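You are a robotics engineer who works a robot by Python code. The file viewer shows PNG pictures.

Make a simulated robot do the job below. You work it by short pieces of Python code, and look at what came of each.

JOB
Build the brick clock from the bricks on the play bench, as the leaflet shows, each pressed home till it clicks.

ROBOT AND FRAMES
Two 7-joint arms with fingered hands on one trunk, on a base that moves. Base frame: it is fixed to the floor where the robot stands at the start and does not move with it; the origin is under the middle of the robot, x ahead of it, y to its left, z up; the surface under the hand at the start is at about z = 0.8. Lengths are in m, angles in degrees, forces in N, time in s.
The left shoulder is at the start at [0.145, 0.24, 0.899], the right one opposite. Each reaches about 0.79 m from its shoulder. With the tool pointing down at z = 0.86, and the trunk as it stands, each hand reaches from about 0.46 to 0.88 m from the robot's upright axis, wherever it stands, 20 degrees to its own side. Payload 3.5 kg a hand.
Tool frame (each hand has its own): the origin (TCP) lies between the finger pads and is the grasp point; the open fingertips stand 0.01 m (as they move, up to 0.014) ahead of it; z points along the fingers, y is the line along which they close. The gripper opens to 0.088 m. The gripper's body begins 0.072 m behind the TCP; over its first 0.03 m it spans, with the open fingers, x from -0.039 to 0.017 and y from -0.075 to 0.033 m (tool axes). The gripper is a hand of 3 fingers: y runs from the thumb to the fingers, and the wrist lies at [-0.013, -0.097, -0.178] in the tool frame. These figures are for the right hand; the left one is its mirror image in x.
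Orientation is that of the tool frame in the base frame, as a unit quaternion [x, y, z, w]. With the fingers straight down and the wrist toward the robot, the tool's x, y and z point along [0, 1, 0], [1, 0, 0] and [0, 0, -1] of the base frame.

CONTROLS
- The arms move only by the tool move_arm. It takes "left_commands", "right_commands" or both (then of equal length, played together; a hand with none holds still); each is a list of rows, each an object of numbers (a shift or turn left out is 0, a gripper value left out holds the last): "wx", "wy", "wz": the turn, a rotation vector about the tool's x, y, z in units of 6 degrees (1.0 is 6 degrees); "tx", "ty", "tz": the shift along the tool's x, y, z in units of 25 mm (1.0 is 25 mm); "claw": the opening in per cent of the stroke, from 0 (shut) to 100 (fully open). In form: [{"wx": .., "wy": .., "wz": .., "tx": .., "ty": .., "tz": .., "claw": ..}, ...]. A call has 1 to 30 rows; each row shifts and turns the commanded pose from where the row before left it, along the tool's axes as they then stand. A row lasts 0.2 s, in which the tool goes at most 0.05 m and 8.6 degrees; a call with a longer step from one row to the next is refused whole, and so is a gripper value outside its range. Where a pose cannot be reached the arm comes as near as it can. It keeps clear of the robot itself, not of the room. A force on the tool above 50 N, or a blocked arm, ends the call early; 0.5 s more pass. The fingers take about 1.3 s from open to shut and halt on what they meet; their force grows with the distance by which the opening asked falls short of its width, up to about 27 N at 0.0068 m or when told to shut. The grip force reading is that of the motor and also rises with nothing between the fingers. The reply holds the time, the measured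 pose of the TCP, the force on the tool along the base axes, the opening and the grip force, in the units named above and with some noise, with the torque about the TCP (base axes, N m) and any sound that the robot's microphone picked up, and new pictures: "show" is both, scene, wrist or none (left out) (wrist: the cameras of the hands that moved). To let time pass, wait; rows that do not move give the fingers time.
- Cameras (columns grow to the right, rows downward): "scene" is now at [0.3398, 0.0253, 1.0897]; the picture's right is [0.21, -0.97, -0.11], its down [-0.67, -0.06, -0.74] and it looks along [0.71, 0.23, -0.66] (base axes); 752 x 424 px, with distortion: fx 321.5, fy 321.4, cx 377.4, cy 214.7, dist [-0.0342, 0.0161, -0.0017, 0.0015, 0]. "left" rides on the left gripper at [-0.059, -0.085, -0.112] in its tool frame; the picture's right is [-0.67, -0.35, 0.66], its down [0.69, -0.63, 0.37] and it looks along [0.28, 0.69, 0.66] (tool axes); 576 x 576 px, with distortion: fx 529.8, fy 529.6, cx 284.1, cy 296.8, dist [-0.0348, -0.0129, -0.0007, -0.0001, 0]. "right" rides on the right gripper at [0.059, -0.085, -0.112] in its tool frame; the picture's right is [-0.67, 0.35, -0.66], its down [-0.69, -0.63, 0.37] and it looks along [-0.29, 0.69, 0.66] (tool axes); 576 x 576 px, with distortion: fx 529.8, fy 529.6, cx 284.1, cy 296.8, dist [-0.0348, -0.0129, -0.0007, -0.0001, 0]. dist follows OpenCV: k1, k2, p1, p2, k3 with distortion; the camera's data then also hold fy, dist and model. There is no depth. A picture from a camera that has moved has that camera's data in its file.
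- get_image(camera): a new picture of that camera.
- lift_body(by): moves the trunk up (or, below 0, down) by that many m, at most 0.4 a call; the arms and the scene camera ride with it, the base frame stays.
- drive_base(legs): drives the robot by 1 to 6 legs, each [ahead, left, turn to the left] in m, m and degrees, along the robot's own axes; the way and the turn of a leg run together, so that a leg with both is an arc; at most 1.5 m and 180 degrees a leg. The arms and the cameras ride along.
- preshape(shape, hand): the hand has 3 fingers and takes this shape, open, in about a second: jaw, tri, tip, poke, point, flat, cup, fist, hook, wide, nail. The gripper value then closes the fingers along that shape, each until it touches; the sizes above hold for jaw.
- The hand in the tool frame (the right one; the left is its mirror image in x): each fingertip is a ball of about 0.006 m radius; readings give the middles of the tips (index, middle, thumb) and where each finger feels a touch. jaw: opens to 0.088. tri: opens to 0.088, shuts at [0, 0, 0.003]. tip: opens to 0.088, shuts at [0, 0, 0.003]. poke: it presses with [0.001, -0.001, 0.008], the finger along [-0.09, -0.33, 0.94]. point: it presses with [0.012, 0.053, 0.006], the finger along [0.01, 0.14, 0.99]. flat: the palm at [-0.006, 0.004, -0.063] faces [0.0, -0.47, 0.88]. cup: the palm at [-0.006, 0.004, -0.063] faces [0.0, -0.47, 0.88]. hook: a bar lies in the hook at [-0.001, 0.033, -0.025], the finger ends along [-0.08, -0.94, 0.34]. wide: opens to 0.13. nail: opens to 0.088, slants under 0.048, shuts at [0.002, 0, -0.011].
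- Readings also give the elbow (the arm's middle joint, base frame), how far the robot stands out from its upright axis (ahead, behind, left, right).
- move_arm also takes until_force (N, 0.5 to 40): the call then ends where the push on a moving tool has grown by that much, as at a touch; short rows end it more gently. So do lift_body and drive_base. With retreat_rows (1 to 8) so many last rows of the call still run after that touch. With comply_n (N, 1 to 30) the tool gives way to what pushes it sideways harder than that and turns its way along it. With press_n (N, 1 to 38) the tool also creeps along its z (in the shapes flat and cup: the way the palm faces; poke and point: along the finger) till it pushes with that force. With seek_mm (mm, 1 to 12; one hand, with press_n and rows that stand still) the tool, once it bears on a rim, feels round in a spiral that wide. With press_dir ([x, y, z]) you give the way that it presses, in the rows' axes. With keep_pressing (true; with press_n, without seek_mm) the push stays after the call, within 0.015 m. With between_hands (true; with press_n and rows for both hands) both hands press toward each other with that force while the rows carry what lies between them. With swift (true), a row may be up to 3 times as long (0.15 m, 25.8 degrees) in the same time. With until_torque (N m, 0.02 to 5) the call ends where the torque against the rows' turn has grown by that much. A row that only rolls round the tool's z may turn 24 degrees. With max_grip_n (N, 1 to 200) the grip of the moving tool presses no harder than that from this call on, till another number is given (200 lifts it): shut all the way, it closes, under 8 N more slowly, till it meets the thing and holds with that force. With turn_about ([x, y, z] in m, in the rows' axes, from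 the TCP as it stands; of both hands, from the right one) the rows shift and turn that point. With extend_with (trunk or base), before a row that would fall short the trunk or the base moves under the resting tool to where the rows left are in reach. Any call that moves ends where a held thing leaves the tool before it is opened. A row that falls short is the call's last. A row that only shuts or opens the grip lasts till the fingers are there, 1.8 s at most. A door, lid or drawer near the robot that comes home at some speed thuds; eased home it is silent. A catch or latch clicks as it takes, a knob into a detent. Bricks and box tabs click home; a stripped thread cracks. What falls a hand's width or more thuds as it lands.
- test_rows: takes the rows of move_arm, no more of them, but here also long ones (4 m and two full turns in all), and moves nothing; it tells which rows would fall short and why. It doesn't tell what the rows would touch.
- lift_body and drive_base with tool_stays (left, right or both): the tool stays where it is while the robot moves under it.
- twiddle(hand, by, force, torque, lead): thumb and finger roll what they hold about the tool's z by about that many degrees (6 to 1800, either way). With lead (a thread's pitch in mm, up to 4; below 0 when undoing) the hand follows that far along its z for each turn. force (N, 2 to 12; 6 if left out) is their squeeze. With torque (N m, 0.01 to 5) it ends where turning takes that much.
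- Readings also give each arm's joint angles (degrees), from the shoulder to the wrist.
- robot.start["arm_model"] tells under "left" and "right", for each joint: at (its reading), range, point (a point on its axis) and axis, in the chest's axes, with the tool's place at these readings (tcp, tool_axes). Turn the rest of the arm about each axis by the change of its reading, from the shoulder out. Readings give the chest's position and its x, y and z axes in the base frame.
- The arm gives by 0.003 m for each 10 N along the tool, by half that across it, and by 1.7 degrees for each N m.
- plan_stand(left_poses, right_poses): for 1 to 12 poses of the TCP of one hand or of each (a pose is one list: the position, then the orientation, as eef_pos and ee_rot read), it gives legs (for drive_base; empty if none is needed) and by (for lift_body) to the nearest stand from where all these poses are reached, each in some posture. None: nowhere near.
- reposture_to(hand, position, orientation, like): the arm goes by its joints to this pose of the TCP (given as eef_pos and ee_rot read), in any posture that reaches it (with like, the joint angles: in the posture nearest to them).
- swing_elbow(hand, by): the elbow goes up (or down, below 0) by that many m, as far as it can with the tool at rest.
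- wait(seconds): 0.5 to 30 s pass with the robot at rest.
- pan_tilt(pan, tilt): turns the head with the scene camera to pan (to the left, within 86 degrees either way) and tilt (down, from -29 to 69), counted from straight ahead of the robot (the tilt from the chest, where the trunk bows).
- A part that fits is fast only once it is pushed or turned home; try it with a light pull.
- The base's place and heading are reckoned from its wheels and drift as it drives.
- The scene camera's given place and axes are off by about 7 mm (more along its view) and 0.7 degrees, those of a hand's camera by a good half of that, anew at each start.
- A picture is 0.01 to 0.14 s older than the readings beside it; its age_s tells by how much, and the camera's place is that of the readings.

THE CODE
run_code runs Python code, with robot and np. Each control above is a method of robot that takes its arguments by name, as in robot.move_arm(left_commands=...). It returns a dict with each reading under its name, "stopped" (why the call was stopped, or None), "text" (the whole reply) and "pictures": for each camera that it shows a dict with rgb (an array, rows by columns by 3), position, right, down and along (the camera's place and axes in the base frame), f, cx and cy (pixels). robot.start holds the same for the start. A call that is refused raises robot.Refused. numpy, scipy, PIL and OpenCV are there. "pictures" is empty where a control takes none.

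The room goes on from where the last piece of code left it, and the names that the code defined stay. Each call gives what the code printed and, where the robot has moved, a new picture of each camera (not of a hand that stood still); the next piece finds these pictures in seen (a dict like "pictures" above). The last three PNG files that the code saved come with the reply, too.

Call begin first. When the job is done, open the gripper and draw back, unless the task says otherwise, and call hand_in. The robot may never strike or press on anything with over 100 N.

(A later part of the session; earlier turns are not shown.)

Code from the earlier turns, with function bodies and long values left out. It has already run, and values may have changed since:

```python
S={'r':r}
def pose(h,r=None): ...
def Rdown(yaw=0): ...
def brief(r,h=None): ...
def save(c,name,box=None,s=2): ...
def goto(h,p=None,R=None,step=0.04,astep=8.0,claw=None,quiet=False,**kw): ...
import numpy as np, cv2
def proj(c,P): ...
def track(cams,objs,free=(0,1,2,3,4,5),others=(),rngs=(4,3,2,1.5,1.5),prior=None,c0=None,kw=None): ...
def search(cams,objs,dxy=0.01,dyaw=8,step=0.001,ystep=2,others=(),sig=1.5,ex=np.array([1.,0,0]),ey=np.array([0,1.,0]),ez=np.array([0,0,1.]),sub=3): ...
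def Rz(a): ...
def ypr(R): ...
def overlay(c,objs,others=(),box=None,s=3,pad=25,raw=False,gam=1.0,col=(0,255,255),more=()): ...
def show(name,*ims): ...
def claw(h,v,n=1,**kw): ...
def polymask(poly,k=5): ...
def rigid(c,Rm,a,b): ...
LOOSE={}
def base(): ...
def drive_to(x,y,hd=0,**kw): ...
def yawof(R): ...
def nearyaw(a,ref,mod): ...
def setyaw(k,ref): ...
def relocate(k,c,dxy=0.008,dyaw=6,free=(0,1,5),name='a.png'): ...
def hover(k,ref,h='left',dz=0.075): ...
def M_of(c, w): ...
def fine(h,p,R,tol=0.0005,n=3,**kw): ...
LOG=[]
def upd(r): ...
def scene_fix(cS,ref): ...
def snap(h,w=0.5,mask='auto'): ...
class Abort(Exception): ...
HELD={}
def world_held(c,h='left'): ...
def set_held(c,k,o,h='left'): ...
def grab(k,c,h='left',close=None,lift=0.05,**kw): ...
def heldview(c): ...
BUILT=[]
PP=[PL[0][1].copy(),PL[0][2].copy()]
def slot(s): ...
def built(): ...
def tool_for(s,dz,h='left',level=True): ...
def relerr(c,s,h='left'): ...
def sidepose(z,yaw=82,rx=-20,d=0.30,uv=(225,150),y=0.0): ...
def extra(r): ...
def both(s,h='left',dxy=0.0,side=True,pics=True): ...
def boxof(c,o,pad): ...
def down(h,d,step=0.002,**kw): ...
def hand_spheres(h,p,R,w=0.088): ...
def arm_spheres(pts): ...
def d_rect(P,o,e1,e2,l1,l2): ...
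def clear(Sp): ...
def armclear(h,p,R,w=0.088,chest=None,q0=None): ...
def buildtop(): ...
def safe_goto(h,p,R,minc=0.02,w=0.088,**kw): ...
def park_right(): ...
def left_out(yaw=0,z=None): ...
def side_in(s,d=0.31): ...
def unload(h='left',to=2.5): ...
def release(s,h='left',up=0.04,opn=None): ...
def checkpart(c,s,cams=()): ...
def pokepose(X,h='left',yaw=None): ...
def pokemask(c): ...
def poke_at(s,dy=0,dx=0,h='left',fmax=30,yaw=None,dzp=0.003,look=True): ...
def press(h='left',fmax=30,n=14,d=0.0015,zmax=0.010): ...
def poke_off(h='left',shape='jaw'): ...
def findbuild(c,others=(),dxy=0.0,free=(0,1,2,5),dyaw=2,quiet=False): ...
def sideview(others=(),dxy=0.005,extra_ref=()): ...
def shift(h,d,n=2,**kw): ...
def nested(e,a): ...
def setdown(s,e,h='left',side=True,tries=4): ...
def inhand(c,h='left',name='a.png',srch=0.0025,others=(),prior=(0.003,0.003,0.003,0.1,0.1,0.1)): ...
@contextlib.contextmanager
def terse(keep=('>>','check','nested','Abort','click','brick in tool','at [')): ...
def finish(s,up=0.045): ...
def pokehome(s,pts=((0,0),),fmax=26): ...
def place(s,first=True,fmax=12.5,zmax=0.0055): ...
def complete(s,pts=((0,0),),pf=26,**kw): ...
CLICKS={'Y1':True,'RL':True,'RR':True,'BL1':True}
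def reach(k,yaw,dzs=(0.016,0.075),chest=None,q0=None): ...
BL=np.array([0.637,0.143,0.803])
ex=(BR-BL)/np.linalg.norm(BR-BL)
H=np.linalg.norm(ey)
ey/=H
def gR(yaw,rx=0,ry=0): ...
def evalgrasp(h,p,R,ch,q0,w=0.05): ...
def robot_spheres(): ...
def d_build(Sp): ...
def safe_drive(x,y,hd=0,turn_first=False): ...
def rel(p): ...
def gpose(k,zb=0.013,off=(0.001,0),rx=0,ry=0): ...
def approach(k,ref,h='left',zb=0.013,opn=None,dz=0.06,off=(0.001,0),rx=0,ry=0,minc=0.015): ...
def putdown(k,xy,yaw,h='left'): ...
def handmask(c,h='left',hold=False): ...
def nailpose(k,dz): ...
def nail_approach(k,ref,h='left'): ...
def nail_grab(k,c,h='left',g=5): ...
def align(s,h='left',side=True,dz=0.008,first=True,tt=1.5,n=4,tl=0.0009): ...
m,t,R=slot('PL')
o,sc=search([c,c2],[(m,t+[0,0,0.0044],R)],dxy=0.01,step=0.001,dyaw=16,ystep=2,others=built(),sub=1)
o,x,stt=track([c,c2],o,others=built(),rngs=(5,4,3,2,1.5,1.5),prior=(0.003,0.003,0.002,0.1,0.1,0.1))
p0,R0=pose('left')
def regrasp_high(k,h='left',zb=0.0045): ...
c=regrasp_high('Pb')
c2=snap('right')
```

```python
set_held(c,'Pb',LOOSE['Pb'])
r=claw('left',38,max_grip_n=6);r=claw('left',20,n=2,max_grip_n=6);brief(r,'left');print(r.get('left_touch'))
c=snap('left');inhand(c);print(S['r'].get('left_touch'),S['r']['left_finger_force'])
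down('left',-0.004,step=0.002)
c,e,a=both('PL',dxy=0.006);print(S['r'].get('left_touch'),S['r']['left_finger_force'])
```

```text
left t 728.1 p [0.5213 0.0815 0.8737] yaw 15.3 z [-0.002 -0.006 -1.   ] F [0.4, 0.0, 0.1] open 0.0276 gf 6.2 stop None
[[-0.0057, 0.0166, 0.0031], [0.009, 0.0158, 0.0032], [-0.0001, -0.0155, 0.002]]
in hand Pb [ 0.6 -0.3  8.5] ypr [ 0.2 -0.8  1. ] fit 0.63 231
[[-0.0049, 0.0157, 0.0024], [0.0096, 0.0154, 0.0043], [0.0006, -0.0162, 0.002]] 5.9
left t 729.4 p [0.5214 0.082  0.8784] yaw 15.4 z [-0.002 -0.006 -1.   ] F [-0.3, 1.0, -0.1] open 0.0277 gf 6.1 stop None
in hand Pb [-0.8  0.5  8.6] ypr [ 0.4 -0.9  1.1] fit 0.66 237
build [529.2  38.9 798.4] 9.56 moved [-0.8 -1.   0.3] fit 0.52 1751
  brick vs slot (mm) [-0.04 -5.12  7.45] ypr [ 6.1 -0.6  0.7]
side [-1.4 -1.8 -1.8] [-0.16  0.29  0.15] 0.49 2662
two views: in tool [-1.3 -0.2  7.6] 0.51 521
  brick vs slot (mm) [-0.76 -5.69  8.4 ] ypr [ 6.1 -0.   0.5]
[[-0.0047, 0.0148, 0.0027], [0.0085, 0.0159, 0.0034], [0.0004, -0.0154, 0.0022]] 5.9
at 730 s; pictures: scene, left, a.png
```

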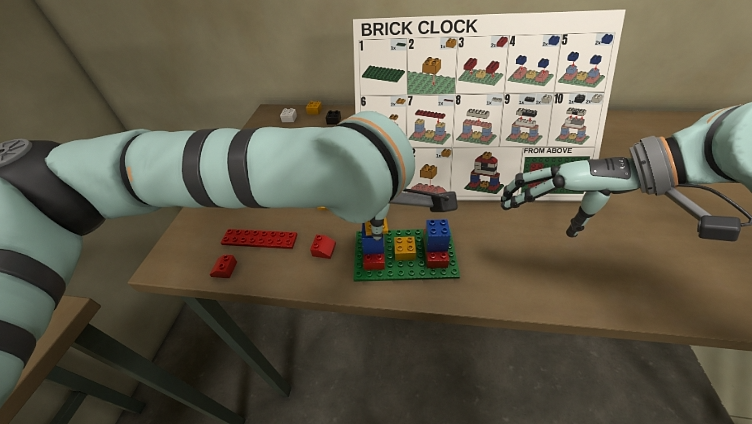

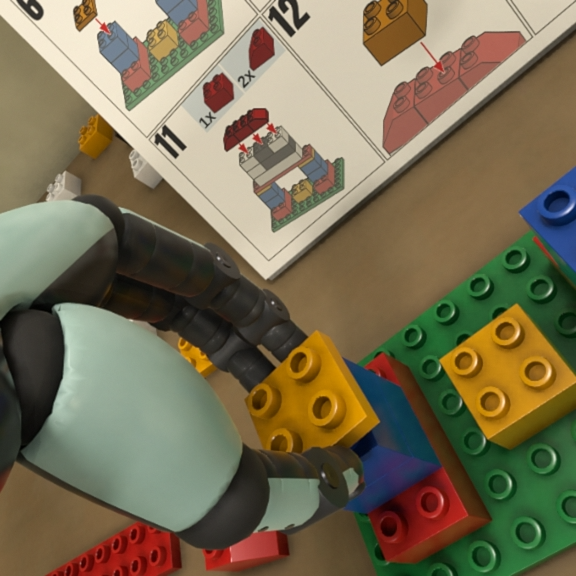

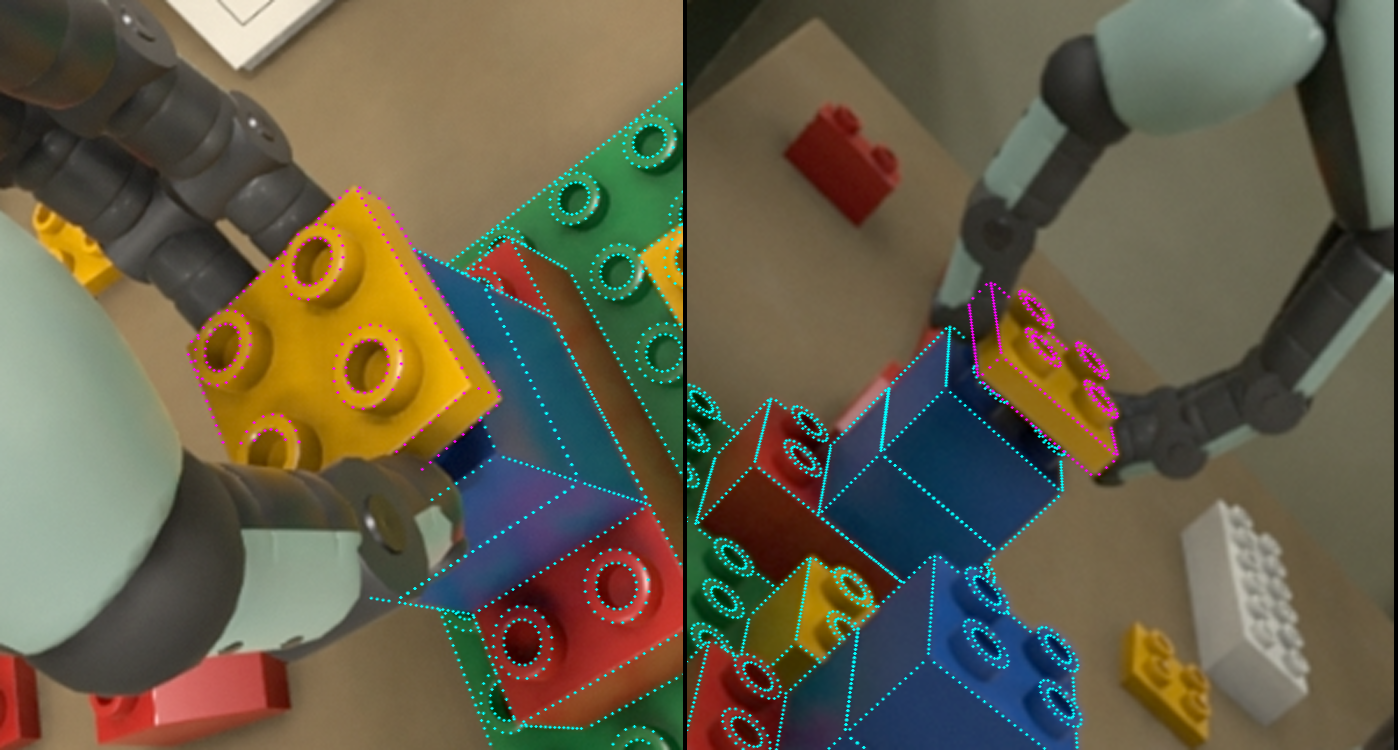

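```python
del LOOSE['Pb']
with terse(keep=('>>','slot')): c,e,a=align('PL',first=False,dz=0.0075)
def setdown(s,e,h='left',side=True,tries=4,uf=4):
    for i in range(tries):
        if i or e[2]<0.005: shift(h,PP[1]@[-e[0],-e[1],0.001])
        r=down(h,max(e[2],0.004)+0.002,step=0.001,until_force=uf)
        c,e,a=both(s,h,side=side)
        if nested(e,a): break
    print('nested',nested(e,a));return c,e,a
with terse(keep=('>>','slot','nested')): c,e,a=setdown('PL',e,uf=2.5)
if nested(e,a):
    dz=finish('PL')
    if dz<0.004:
        oks,dz=pokehome('PL');CLICKS['PL']=any(oks)
```

```text
brick vs slot (mm) [-0.26  1.    7.21] ypr [-1.1 -0.6 -0.4]
  brick vs slot (mm) [-0.21  1.02  7.21] ypr [-1.1 -0.8 -0.2]
  brick vs slot (mm) [-0.15  0.66  7.02] ypr [0.  0.1 0.4]
  brick vs slot (mm) [-0.51  0.37  7.53] ypr [-0.1  0.2  0.2]
  brick vs slot (mm) [0.67 0.06 2.62] ypr [-0.4  0.2  0.2]
  brick vs slot (mm) [ 0.19 -0.26  3.24] ypr [-0.4  0.5  0.1]
nested True
build [527.6  40.2 798.2] 9.72 moved [-1.   0.6  0.3] fit 0.55 1502
check PL dz 3.25 mm tilt [1.  1.4] 0.59 575
  tip vs top [-1.3 -0.5  1.8]
  press dz -0.5 F [1.5, -0.9, 3.4] gf 0.1 tip [-0.0023, -0.0009, 0.0024] touch z [0.0071, None, None]
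  press dz -0.8 F [0.9, -1.0, 6.3] gf 0.0 tip [-0.0023, -0.0009, 0.0024] touch z [0.0075, None, None]
  press dz -1.5 F [0.6, 0.1, 9.3] gf 0.1 tip [-0.0023, -0.0009, 0.0024] touch z [0.0071, None, None]
  press dz -3.5 F [-0.9, -0.6, 10.5] gf 0.0 tip [-0.0024, 0.0015, 0.0028] touch z [0.0072, None, None]
  press dz -3.4 F [-3.6, -1.2, 13.4] gf 0.0 tip [-0.0024, 0.0015, 0.0028] touch z [0.0078, None, None]
  press dz -3.6 F [-5.3, -0.7, 15.9] gf 0.0 tip [-0.0001, 0.0021, 0.0026] touch z [0.0079, None, None]
  >> heard: click
  press dz -4.0 F [-5.5, -0.8, 19.7] gf 0.0 tip [-0.0011, 0.003, 0.0027] touch z [0.0086, None, None]
CLICK [True]
build [529.9  40.7 797.9] 9.42 moved [ 1.   0.3 -1.4] fit 0.57 1791
check PL dz 0.04 mm tilt [1.  0.5] 0.58 601
at 762 s; pictures: scene, left, a.png, b.png
```

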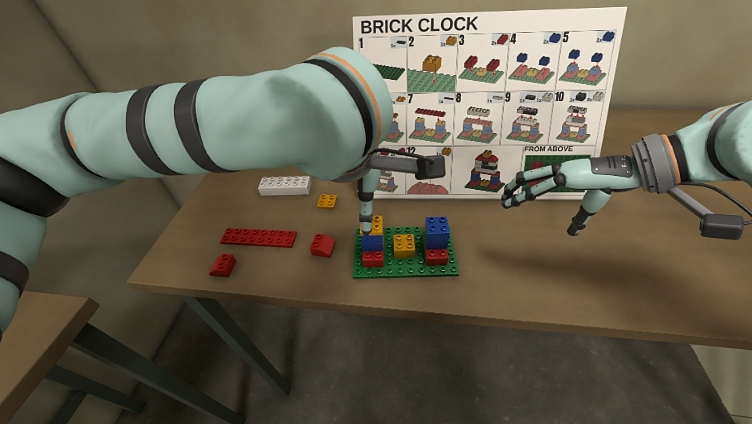

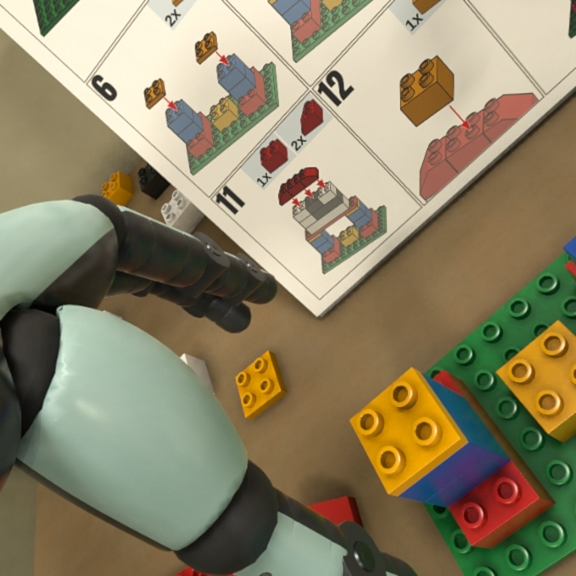

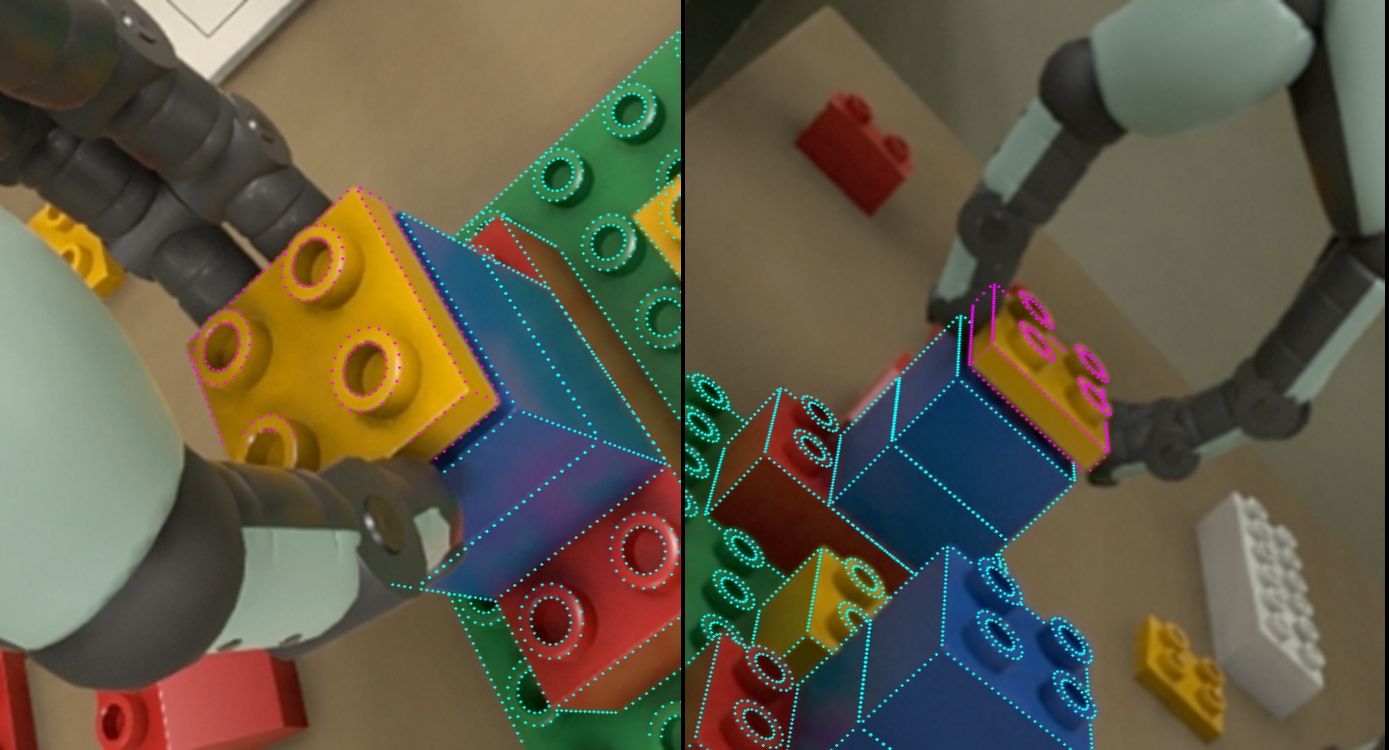

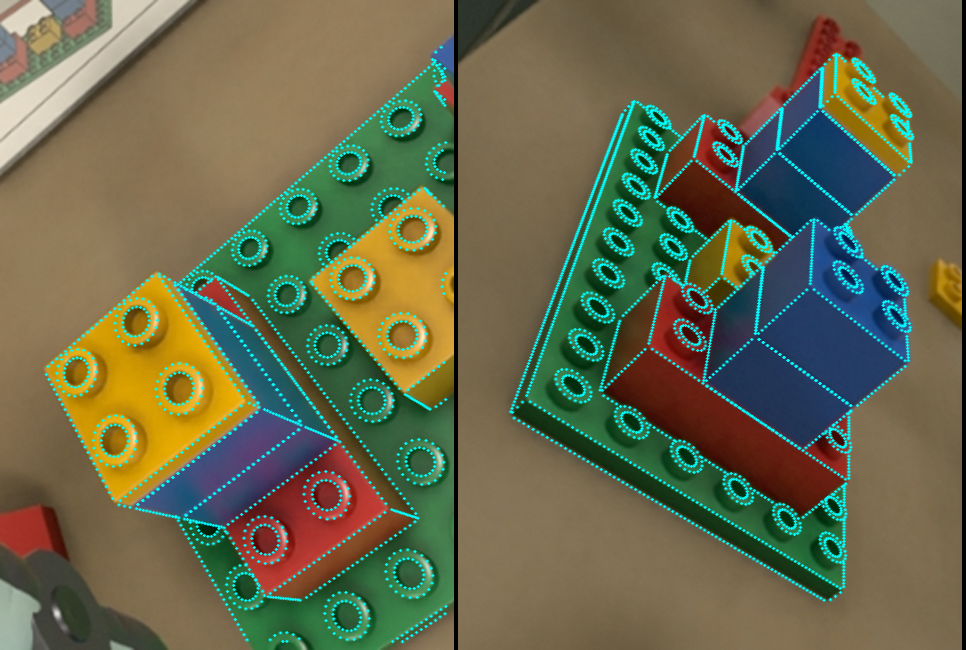

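```python
def press(h='left',fmax=30,n=14,d=0.0015,zmax=0.010):
    z0=pose(h)[0][2];clicked=False;lat=np.zeros(2)
    for i in range(n):
        p0,R0=pose(h);t=R0.inv().apply([lat[0]/2,lat[1]/2,-d/2])/0.025
        r=upd(robot.move_arm(**{h+'_commands':[dict(tx=float(t[0]),ty=float(t[1]),tz=float(t[2]))]*2}));extra(r)
        F=np.array(r[h+'_wrist_force']);lat=np.sign(F[:2])*np.clip(np.abs(F[:2])-1.2,0,5)*0.00025
        print('  press dz %.1f'%((r[h+'_eef_pos'][2]-z0)*1000),'F',r[h+'_wrist_force'],'gf',r[h+'_finger_force'],'tip',r[h+'_fingertips'][0])
        if 'click' in r['text']: clicked=True;break
        if F[2]>fmax or r['stopped'] or z0-r[h+'_eef_pos'][2]>zmax: break
    return clicked
left_out(-30)
r=upd(robot.preshape(shape='nail',hand='left'));claw('left',50,max_grip_n=200)
for yaw in (-86,4):
    p=LOOSE['Pa'][1]+[0,0,-0.003];Sp=hand_spheres('left',p,Rdown(yaw),0.05);print(yaw,armclear('left',p,Rdown(yaw),w=0.05),'build',d_build(Sp))
safe_goto('left',[0.60,0.25,0.88],Rdown(-70),w=0.05);print(S['r']['left_joint angles'])
c=snap('left')
for k in ('Pa',): relocate(k,c,name=None)
Pl=np.array([BL+ey*v for v in np.linspace(0,H,30)]+[BL+ex*v for v in np.linspace(0,0.2,20)])
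im=overlay(c,[LOOSE['Pa']],box=(0,0,576,576),s=1.6)
for u in proj(c,Pl): cv2.circle(im,(int(u[0]*1.6),int(u[1]*1.6)),3,(255,0,0),-1)
show('a.png',im)
```

```text
-86 {'leaf': 0.004, 'wall': 0.324, 'prop': 0.172, 'table': -0.014, 'err': np.float64(0.0), 'margin': 38} build 0.07056422876765917
4 {'leaf': 0.032, 'wall': 0.337, 'prop': 0.175, 'table': -0.014, 'err': np.float64(0.0), 'margin': 48} build 0.0185270754977255
left t 770.4 p [0.6004 0.25   0.8788] yaw -70.2 z [-0.003  0.006 -1.   ] F [-0.4, -0.7, 0.3] open 0.0438 gf 0.0 stop None
[72.9, 61.0, -30.6, 78.2, 128.2, -98.3, -12.1]
Pa at [0.6258 0.1941 0.7985] yaw 2.9 moved [ 2.1 -2.8  0. ] sc 0.74 0.7 311
at 771 s; pictures: scene, left, a.png
```

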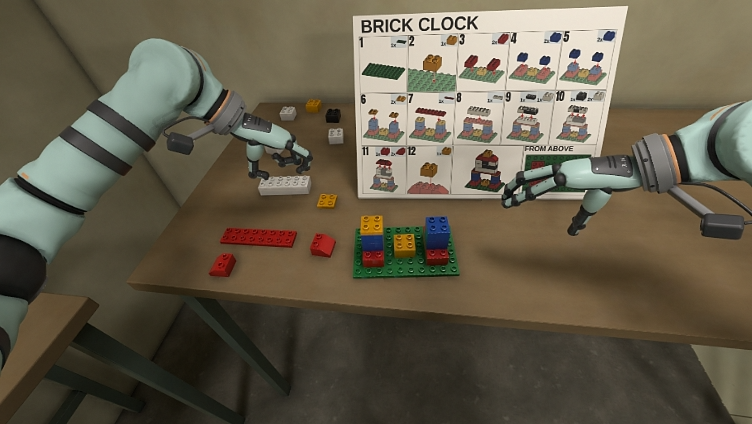

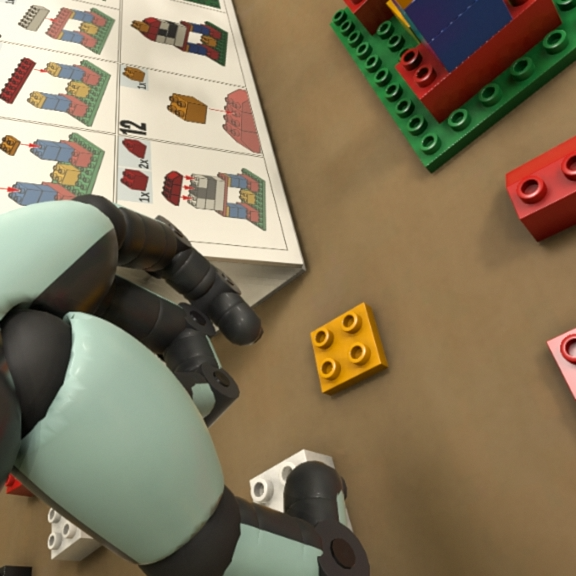

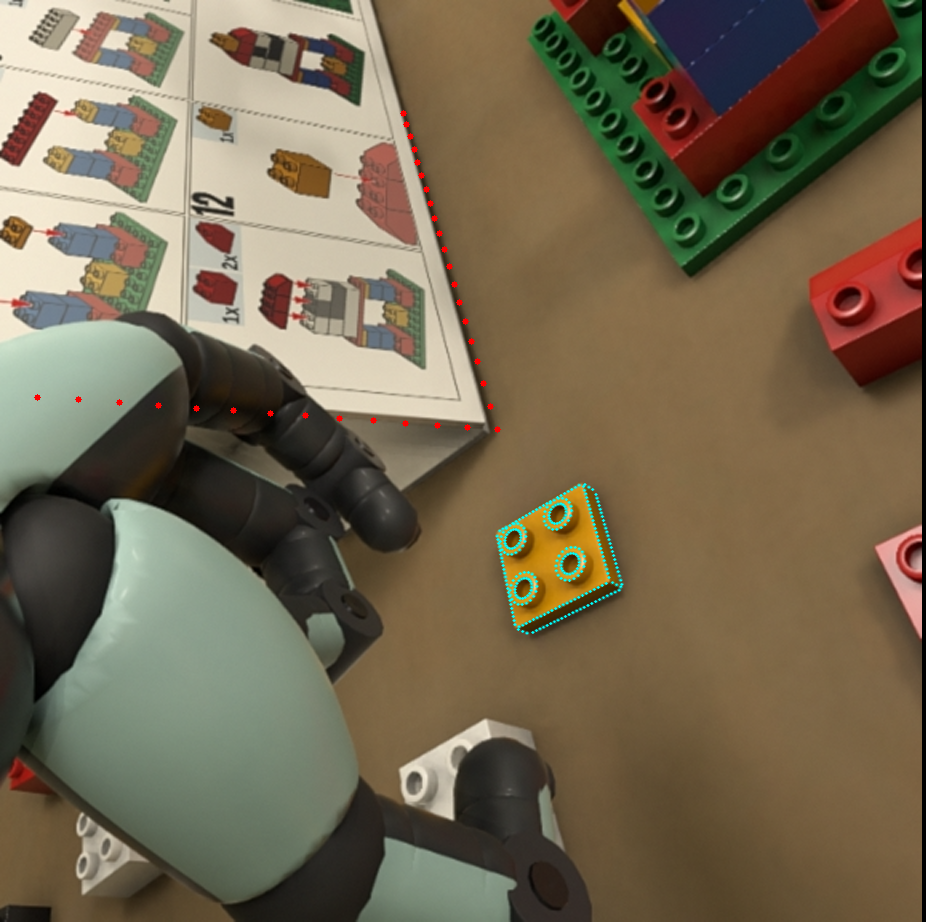

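```python
safe_goto('left',[0.60,0.26,0.89],Rdown(5),w=0.05,quiet=True)
c=snap('left');relocate('W6',c,name=None)
c=nail_approach('Pa',3)
c=nail_grab('Pa',c)
```

```text
W6 at [0.6539 0.2884 0.7985] yaw 8.7 moved [ 1.7 -0.9  0. ] sc 0.71 0.66 786
Pa at [0.6261 0.195  0.7985] yaw 2.9 moved [0.3 0.9 0. ] sc 0.74 0.7 313
fine 1 [ 1.4  0.6 -0.2] [0.23 0.41 0.17] F [0.3, 0.4, 0.2] None
Pa at [0.6262 0.1946 0.7985] yaw 2.9 moved [ 0.2 -0.4  0. ] sc 0.68 0.67 266
fine 1 [-0.5 -0.1 -0.3] [-0.24 -0.25 -0.34] F [0.0, -1.0, 0.2] None
Pa at [0.6264 0.1949 0.7985] yaw 2.7 moved [0.1 0.3 0. ] sc 0.71 0.67 265
plate in tool [-0.4  0.7  0. ] [[-0.0005, 0.0278, -0.011], [0.0078, -0.0026, -0.0383], [-0.001, -0.0279, -0.0113]] None [-0.16, 0.13, -0.31]
left t 782.8 p [0.6266 0.1953 0.7945] yaw 2.6 z [ 0.004 -0.004 -1.   ] F [-0.3, 0.8, 4.0] open 0.044 gf 0.1 stop None
[[-0.0005, 0.0278, -0.011], [0.0078, -0.0026, -0.0383], [-0.0003, -0.0283, -0.0124]] [[-0.0029, 0.0254, -0.0038], None, [0.0029, -0.0231, -0.0037]]
left t 783.7 p [0.627  0.195  0.7942] yaw 2.6 z [ 0.004 -0.004 -1.   ] F [0.8, 0.7, 3.5] open 0.0303 gf 1.8 stop None
[[-0.0001, 0.0186, -0.0111], [0.0078, -0.0026, -0.0383], [-0.001, -0.0232, -0.0125]] [[-0.0028, 0.0156, -0.0063], None, [-0.0013, -0.0168, -0.0113]]
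in hand Pa [-0.6 -1.6 -4.8] ypr [-0.8 -0.1  1.2] fit 0.64 212
left t 785.0 p [0.6266 0.1967 0.8027] yaw 2.6 z [ 0.004 -0.004 -1.   ] F [0.5, 0.2, 0.2] open 0.0261 gf 4.8 stop None
in hand Pa [-2.9 -3.  -2.3] ypr [-1.8 -2.5  1.4] fit 0.37 234
[[-0.0012, 0.0172, -0.0114], [0.0083, -0.0025, -0.0483], [-0.0006, -0.0208, -0.011]] [[0.0, 0.0141, -0.007], None, [0.0016, -0.0177, -0.0054]] 4.7 [0.62406137 0.19332018 0.80534799]
at 785 s; pictures: scene, left, b.png, a.png
```

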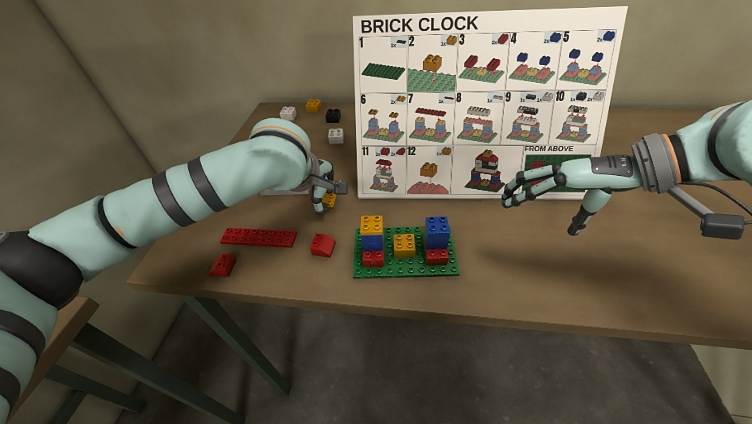

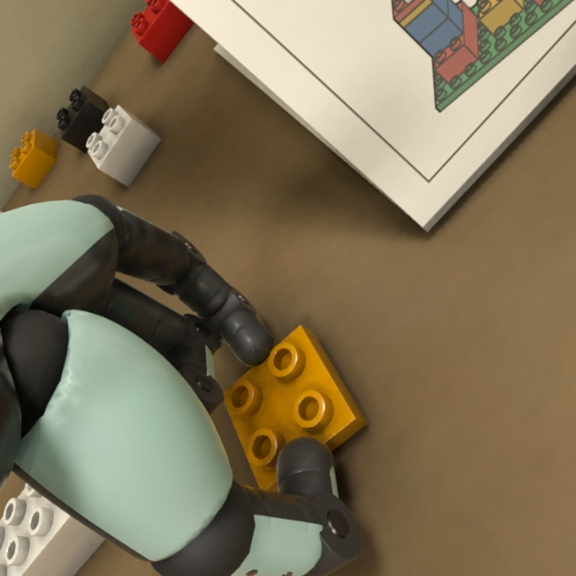

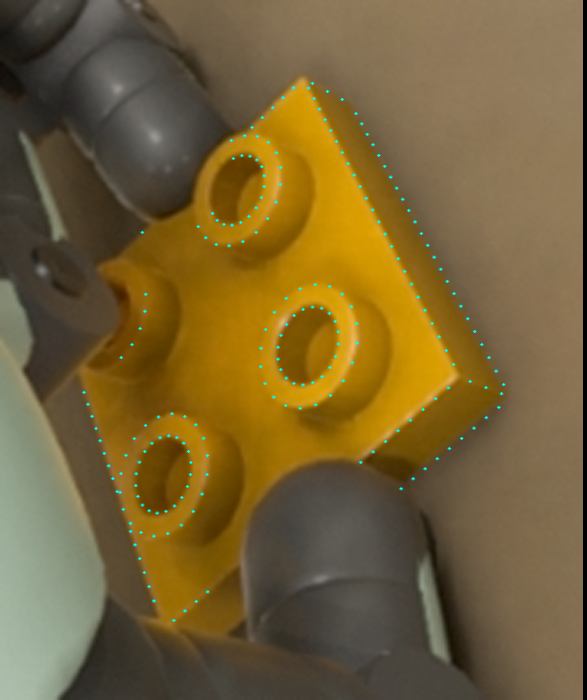

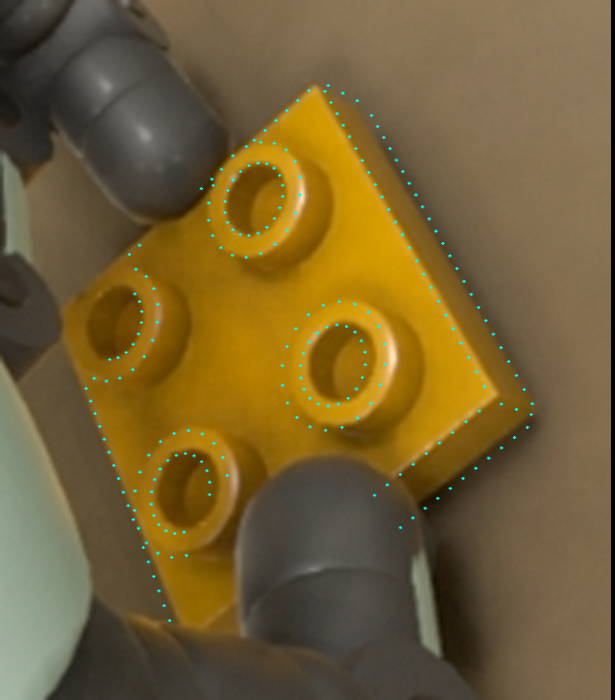

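```python
def rest_on(k,host,dy,h='left'):
    mh,th,Rh=LOOSE[host];m=HELD[h][1];tt=th+Rh@[0,dy,mh['h']+0.0043]
    def tp(dz):
        _,m,t,R=HELD[h];Rt=Rdown(ypr(Rh)[0]);return tt+[0,0,dz]-Rt.apply(t),Rt
    p,Rt=tp(0.016);p0,R0=pose(h)
    goto(h,[p0[0],p0[1],p[2]],R0,step=0.008,quiet=True);goto(h,p,Rt,step=0.02,quiet=True)
    c=snap(h);inhand(c,h,srch=0.004);print(S['r'].get(h+'_touch'))
    return c,tp
del LOOSE['Pa']
c,tp=rest_on('Pa','W6',-0.024)
if S['r'].get('left_touch') and S['r']['left_opening']>0.02:
    p,Rt=tp(0.005);goto('left',p,Rt,step=0.006,until_force=2)
    r=down('left',0.008,step=0.001,until_force=2)
    c=snap('left');inhand(c,srch=0.004);o=world_held(c);mh,th,Rh=LOOSE['W6'];print(np.round(Rh.T@(o[1]-th)*1000,1),ypr(Rh.T@o[2]),S['r']['left_mean force'],S['r'].get('left_touch'))
c2=snap('right');save(c2,'b.png',s=1.5)
```

```text
in hand Pa [-0.3 -0.5  0.2] ypr [ 0.1 -2.5  7.2] fit 0.57 239
[[0.0011, 0.0151, -0.0068], None, [0.0024, -0.0161, -0.0055]]
left t 789.3 p [0.6572 0.2649 0.8287] yaw 8.9 z [-0.004 -0.002 -1.   ] F [-0.1, 0.2, -0.1] open 0.0266 gf 5.5 stop None
  >> stopped in row 8 (left hand): the force on the tool changed by as much as was asked; the commanded pose now lies on the row's line, as far along as the tool got
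left t 791.4 p [0.6589 0.2657 0.822 ] yaw 8.9 z [-0.004 -0.002 -1.   ] F [-0.4, -0.2, 0.3] open 0.0266 gf 4.8 stop stopped in row 8 (left hand): the force on the tool changed by as much as was asked; the commanded pose now lies on the row's line, as far along as the tool got
in hand Pa [0.8 0.6 1.6] ypr [-3.  -2.1  0.3] fit 0.55 231
[  2.  -22.4  21.9] [-2.73403352 -1.81825149  0.18949997] [0.27, -0.18, 0.33] [[0.0015, 0.0153, -0.0064], None, [0.0019, -0.0163, -0.0067]]
at 792 s; pictures: scene, left, a.png, b.png
```

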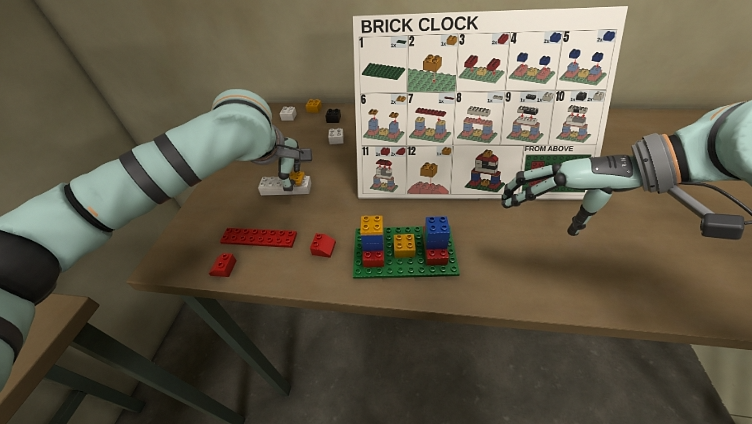

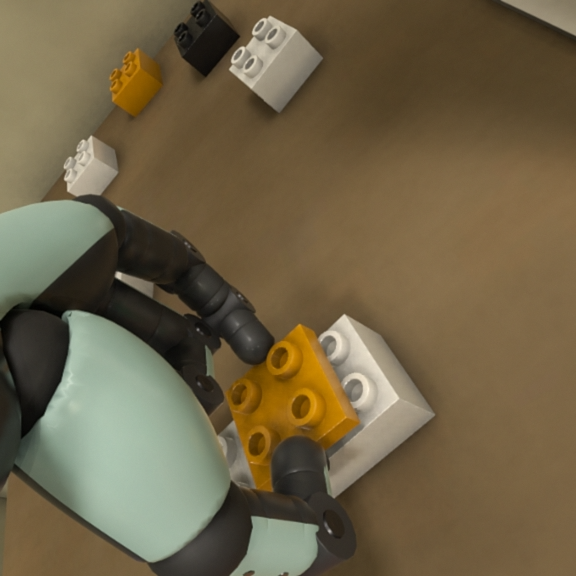

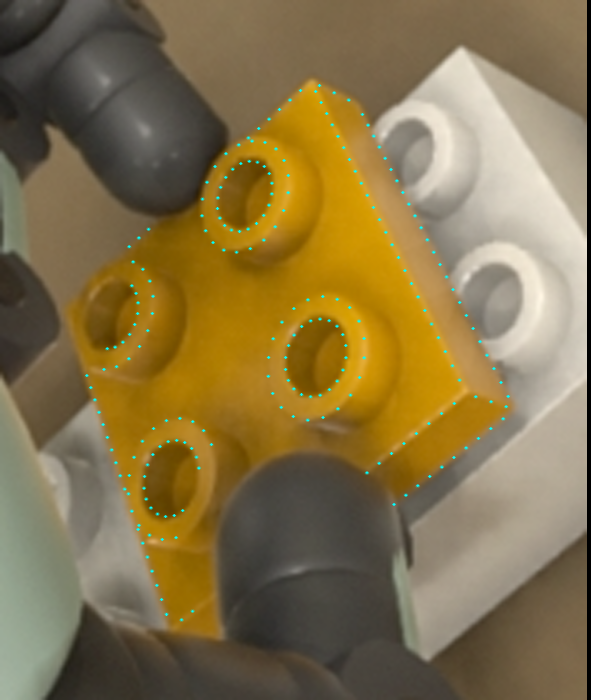

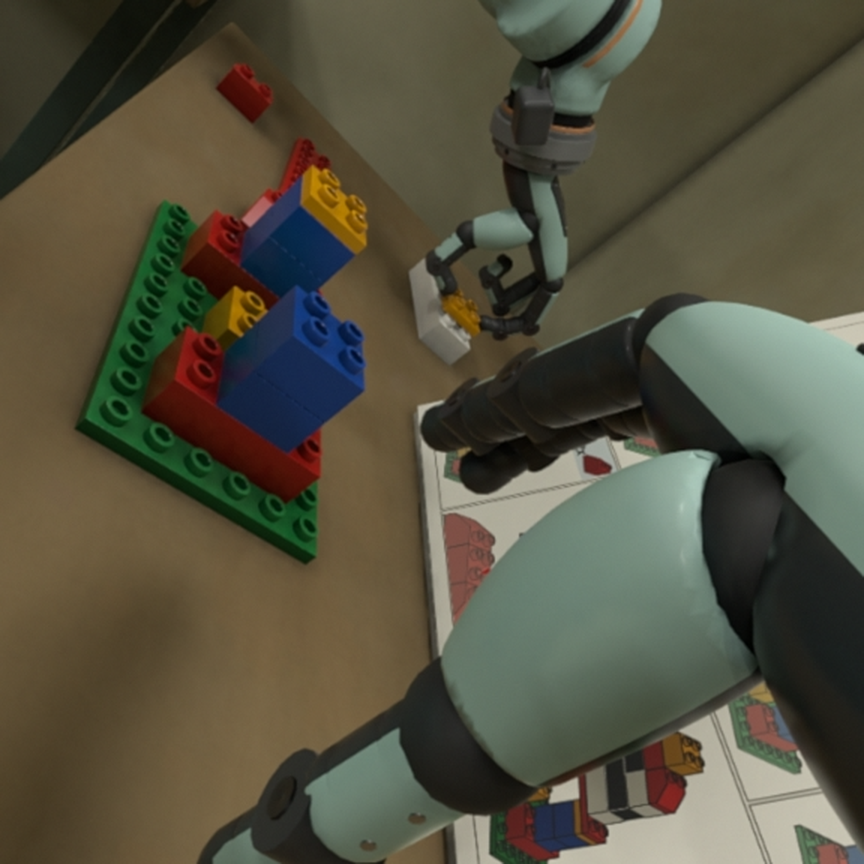

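```python
def nail_release(h='left'):
    shift(h,[0,0,0.001],n=1)
    p0,R0=pose(h);t=R0.inv().apply([0,0,0.0006])/0.025
    r=upd(robot.move_arm(**{h+'_commands':[dict(tx=float(t[0]),ty=float(t[1]),tz=float(t[2]),claw=v) for v in (40,45,50,50)]}));extra(r);print(r[h+'_opening'],r.get(h+'_touch'))
    down(h,-0.04,step=0.01)
def findon(k,host,c,o):
    relocate(host,c,dxy=0.012,dyaw=9,name=None);mh,th,Rh=LOOSE[host];m,t,R=o;t=t.copy();t[2]=th[2]+mh['h']+0.0042
    o,sc=search([c],[(m,t,Rz(ypr(R)[0]))],dxy=0.012,dyaw=12,ystep=2,sub=1);LOOSE[k]=o[0];relocate(k,c,dxy=0.002,dyaw=0)
    print('on host',np.round(Rh.T@(LOOSE[k][1]-th)*1000,1),round(ypr(Rh.T@LOOSE[k][2])[0],1))
nail_release();del HELD['left']
c=snap('left');LOOSE['Pa']=o;findon('Pa','W6',c,o)
show('b.png',overlay(c,[LOOSE['Pa'],LOOSE['W6']],s=-700))
```

```text
0.0442 None
left t 796.2 p [0.6592 0.2657 0.8655] yaw 8.9 z [-0.004 -0.002 -1.   ] F [0.4, -0.2, 0.0] open 0.0442 gf 0.1 stop None
W6 at [0.6532 0.2868 0.7985] yaw 8.5 moved [-0.7 -1.6  0. ] sc 0.70 0.54 258
Pa at [0.6556 0.2631 0.8219] yaw 7.9 moved [ 0.4 -0.5  0. ] sc 0.68 0.49 313
on host [ -1.1 -23.9  23.4] -0.7
at 797 s; pictures: scene, left, a.png, b.png
```

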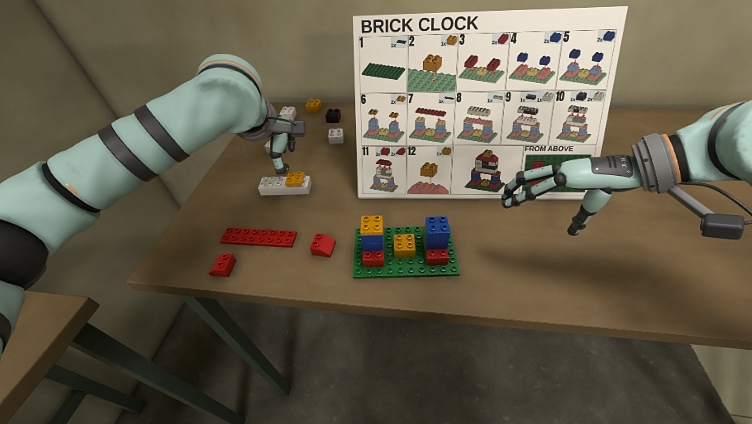

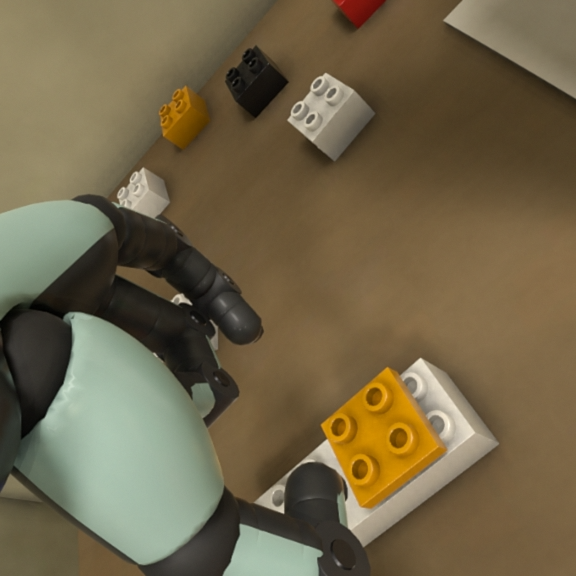

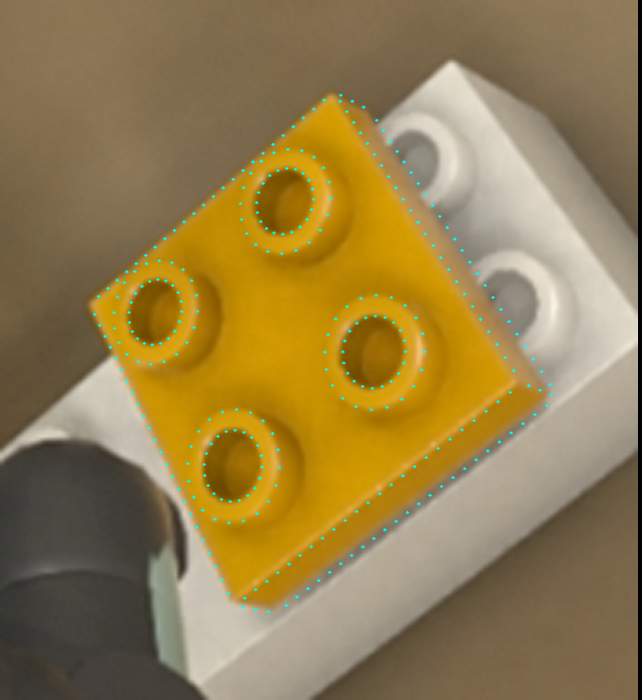

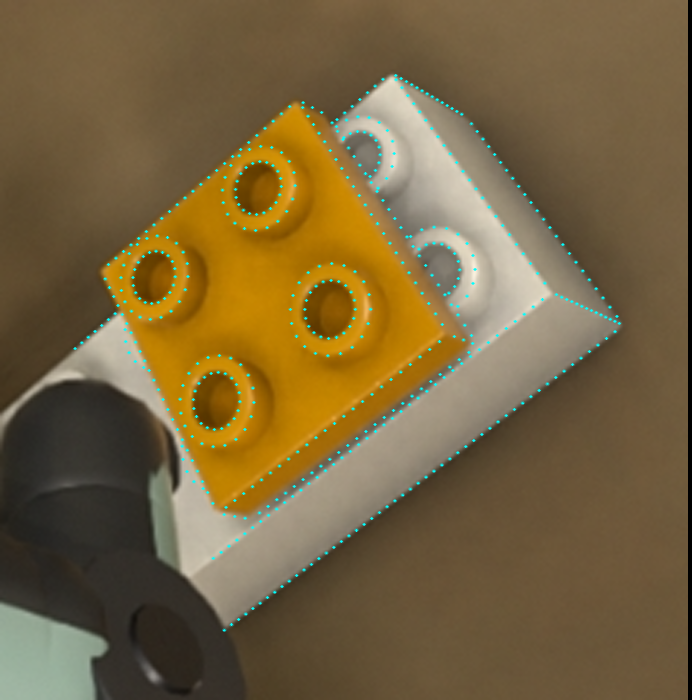

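```python
def regrasp_high(k,h='left',zb=0.0045,host=None):
    for dz in (0.03,0.014,0.0):
        p,Rt=gpose(k,zb+dz);r=fine(h,p,Rt,tol=0.0009,n=2 if dz else 3,until_force=3)
        if r['stopped']: raise Abort('touch')
        c=snap(h)
        if relocate(k,c,dxy=0.003,dyaw=0)['fit']<0.3: raise Abort('not seen')
        o,x,stt=track([c],[LOOSE[k]],rngs=(4,3,2,1.5,1.5),prior=(0.003,0.003,0.003,0.05,0.05,0.05));print('  free fit',np.round(x[:3]*1000,1),np.round(np.degrees(x[3:]),1),stt['fit'])
    print('in tool',np.round(c['tR'].inv().apply(LOOSE[k][1]-c['tp'])*1000,1),c['tips'].tolist());return c
def soft_grab(k,c,g=6,h='left'):
    set_held(c,k,LOOSE[k],h)
    r=claw(h,40,max_grip_n=g);r=claw(h,20,n=2,max_grip_n=g);brief(r,h);print(r.get(h+'_touch'))
    down(h,-0.005,step=0.002)
    c=snap(h,w=1.0);stt=inhand(c,h);print(S['r'].get(h+'_touch'),S['r'][h+'_finger_force'],world_held(c,h)[1]);return c
down('left',-0.01,step=0.01)
r=upd(robot.preshape(shape='jaw',hand='left'));claw('left',55)
c=regrasp_high('Pa',zb=0.004)
```

```text
left t 797.4 p [0.6582 0.2651 0.8746] yaw 8.9 z [-0.004 -0.002 -1.   ] F [0.0, -0.4, -0.5] open 0.0442 gf 0.0 stop None
fine 1 [0.5 0.  0.4] [-0.15 -0.17  0.15] F [-1.2, 0.1, 0.4] None
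Pa at [0.6571 0.2651 0.8219] yaw 7.4 moved [1.5 2.1 0. ] sc 0.70 0.54 273
  free fit [ 0.5  0.4 -0.8] [-0.1 -1.  -0.1] 0.6
fine 1 [0.3 1.2 0.5] [0.32 0.02 0.12] F [-0.2, -0.8, -0.8] None
Pa at [0.6567 0.2643 0.8219] yaw 7.6 moved [-0.4 -0.9  0. ] sc 0.71 0.53 279
  free fit [ 0.8  0.6 -1.1] [ 0.1 -0.9 -0. ] 0.61
fine 2 [-0.6  0.  -0.5] [-0.16 -0.01 -0.16] F [-0.1, 0.4, -1.3] None
Pa at [0.6549 0.2627 0.8219] yaw 7.9 moved [-1.9 -1.5  0. ] sc 0.67 0.39 277
  free fit [ 1.5  1.6 -2.1] [-0.4 -0.5 -0.3] 0.61
in tool [-0.4 -1.5  6.5] [[-0.005, 0.0311, 0.003], [0.0086, 0.0307, 0.0029], [0.0001, -0.0307, 0.0026]]
at 810 s; pictures: scene, left, a.png
```

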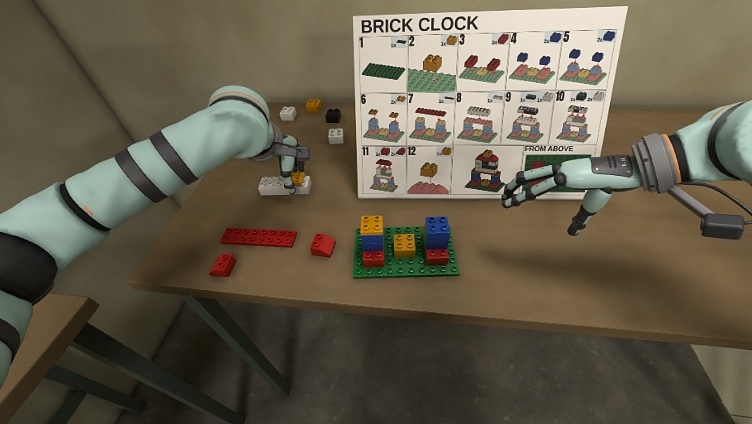

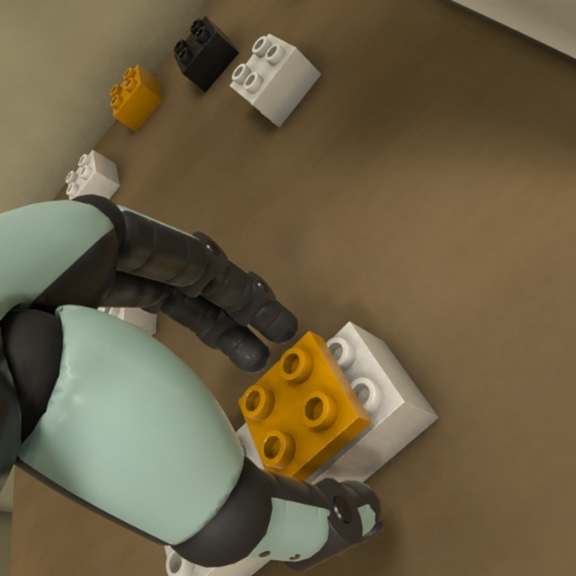

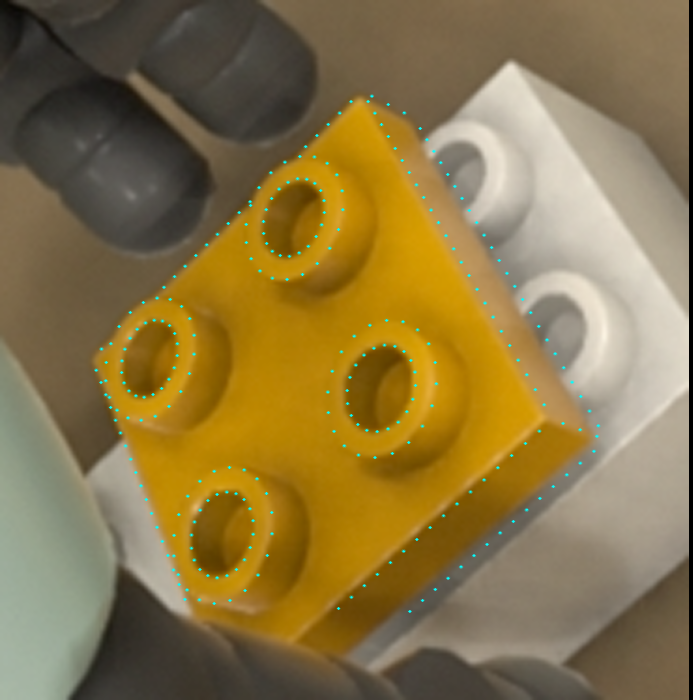

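```python
c=soft_grab('Pa',c)
```

```text
left t 812.4 p [0.6563 0.2633 0.8284] yaw 7.5 z [ 0.    -0.003 -1.   ] F [-0.4, 0.1, -0.1] open 0.0267 gf 6.1 stop None
[[-0.0044, 0.0165, 0.0038], [0.0094, 0.016, 0.0022], [0.0008, -0.0162, 0.0022]]
left t 813.3 p [0.6562 0.2642 0.8334] yaw 7.5 z [ 0.002 -0.004 -1.   ] F [0.4, 0.6, -0.1] open 0.0266 gf 5.9 stop None
in hand Pa [0.1 0.1 7.3] ypr [0.1 0.3 1.2] fit 0.59 232
[[-0.0053, 0.0159, 0.0046], [0.0091, 0.0164, 0.0034], [-0.0002, -0.0156, 0.0021]] 5.9 [0.65615682 0.26417689 0.82597773]
at 814 s; pictures: scene, left, a.png
```

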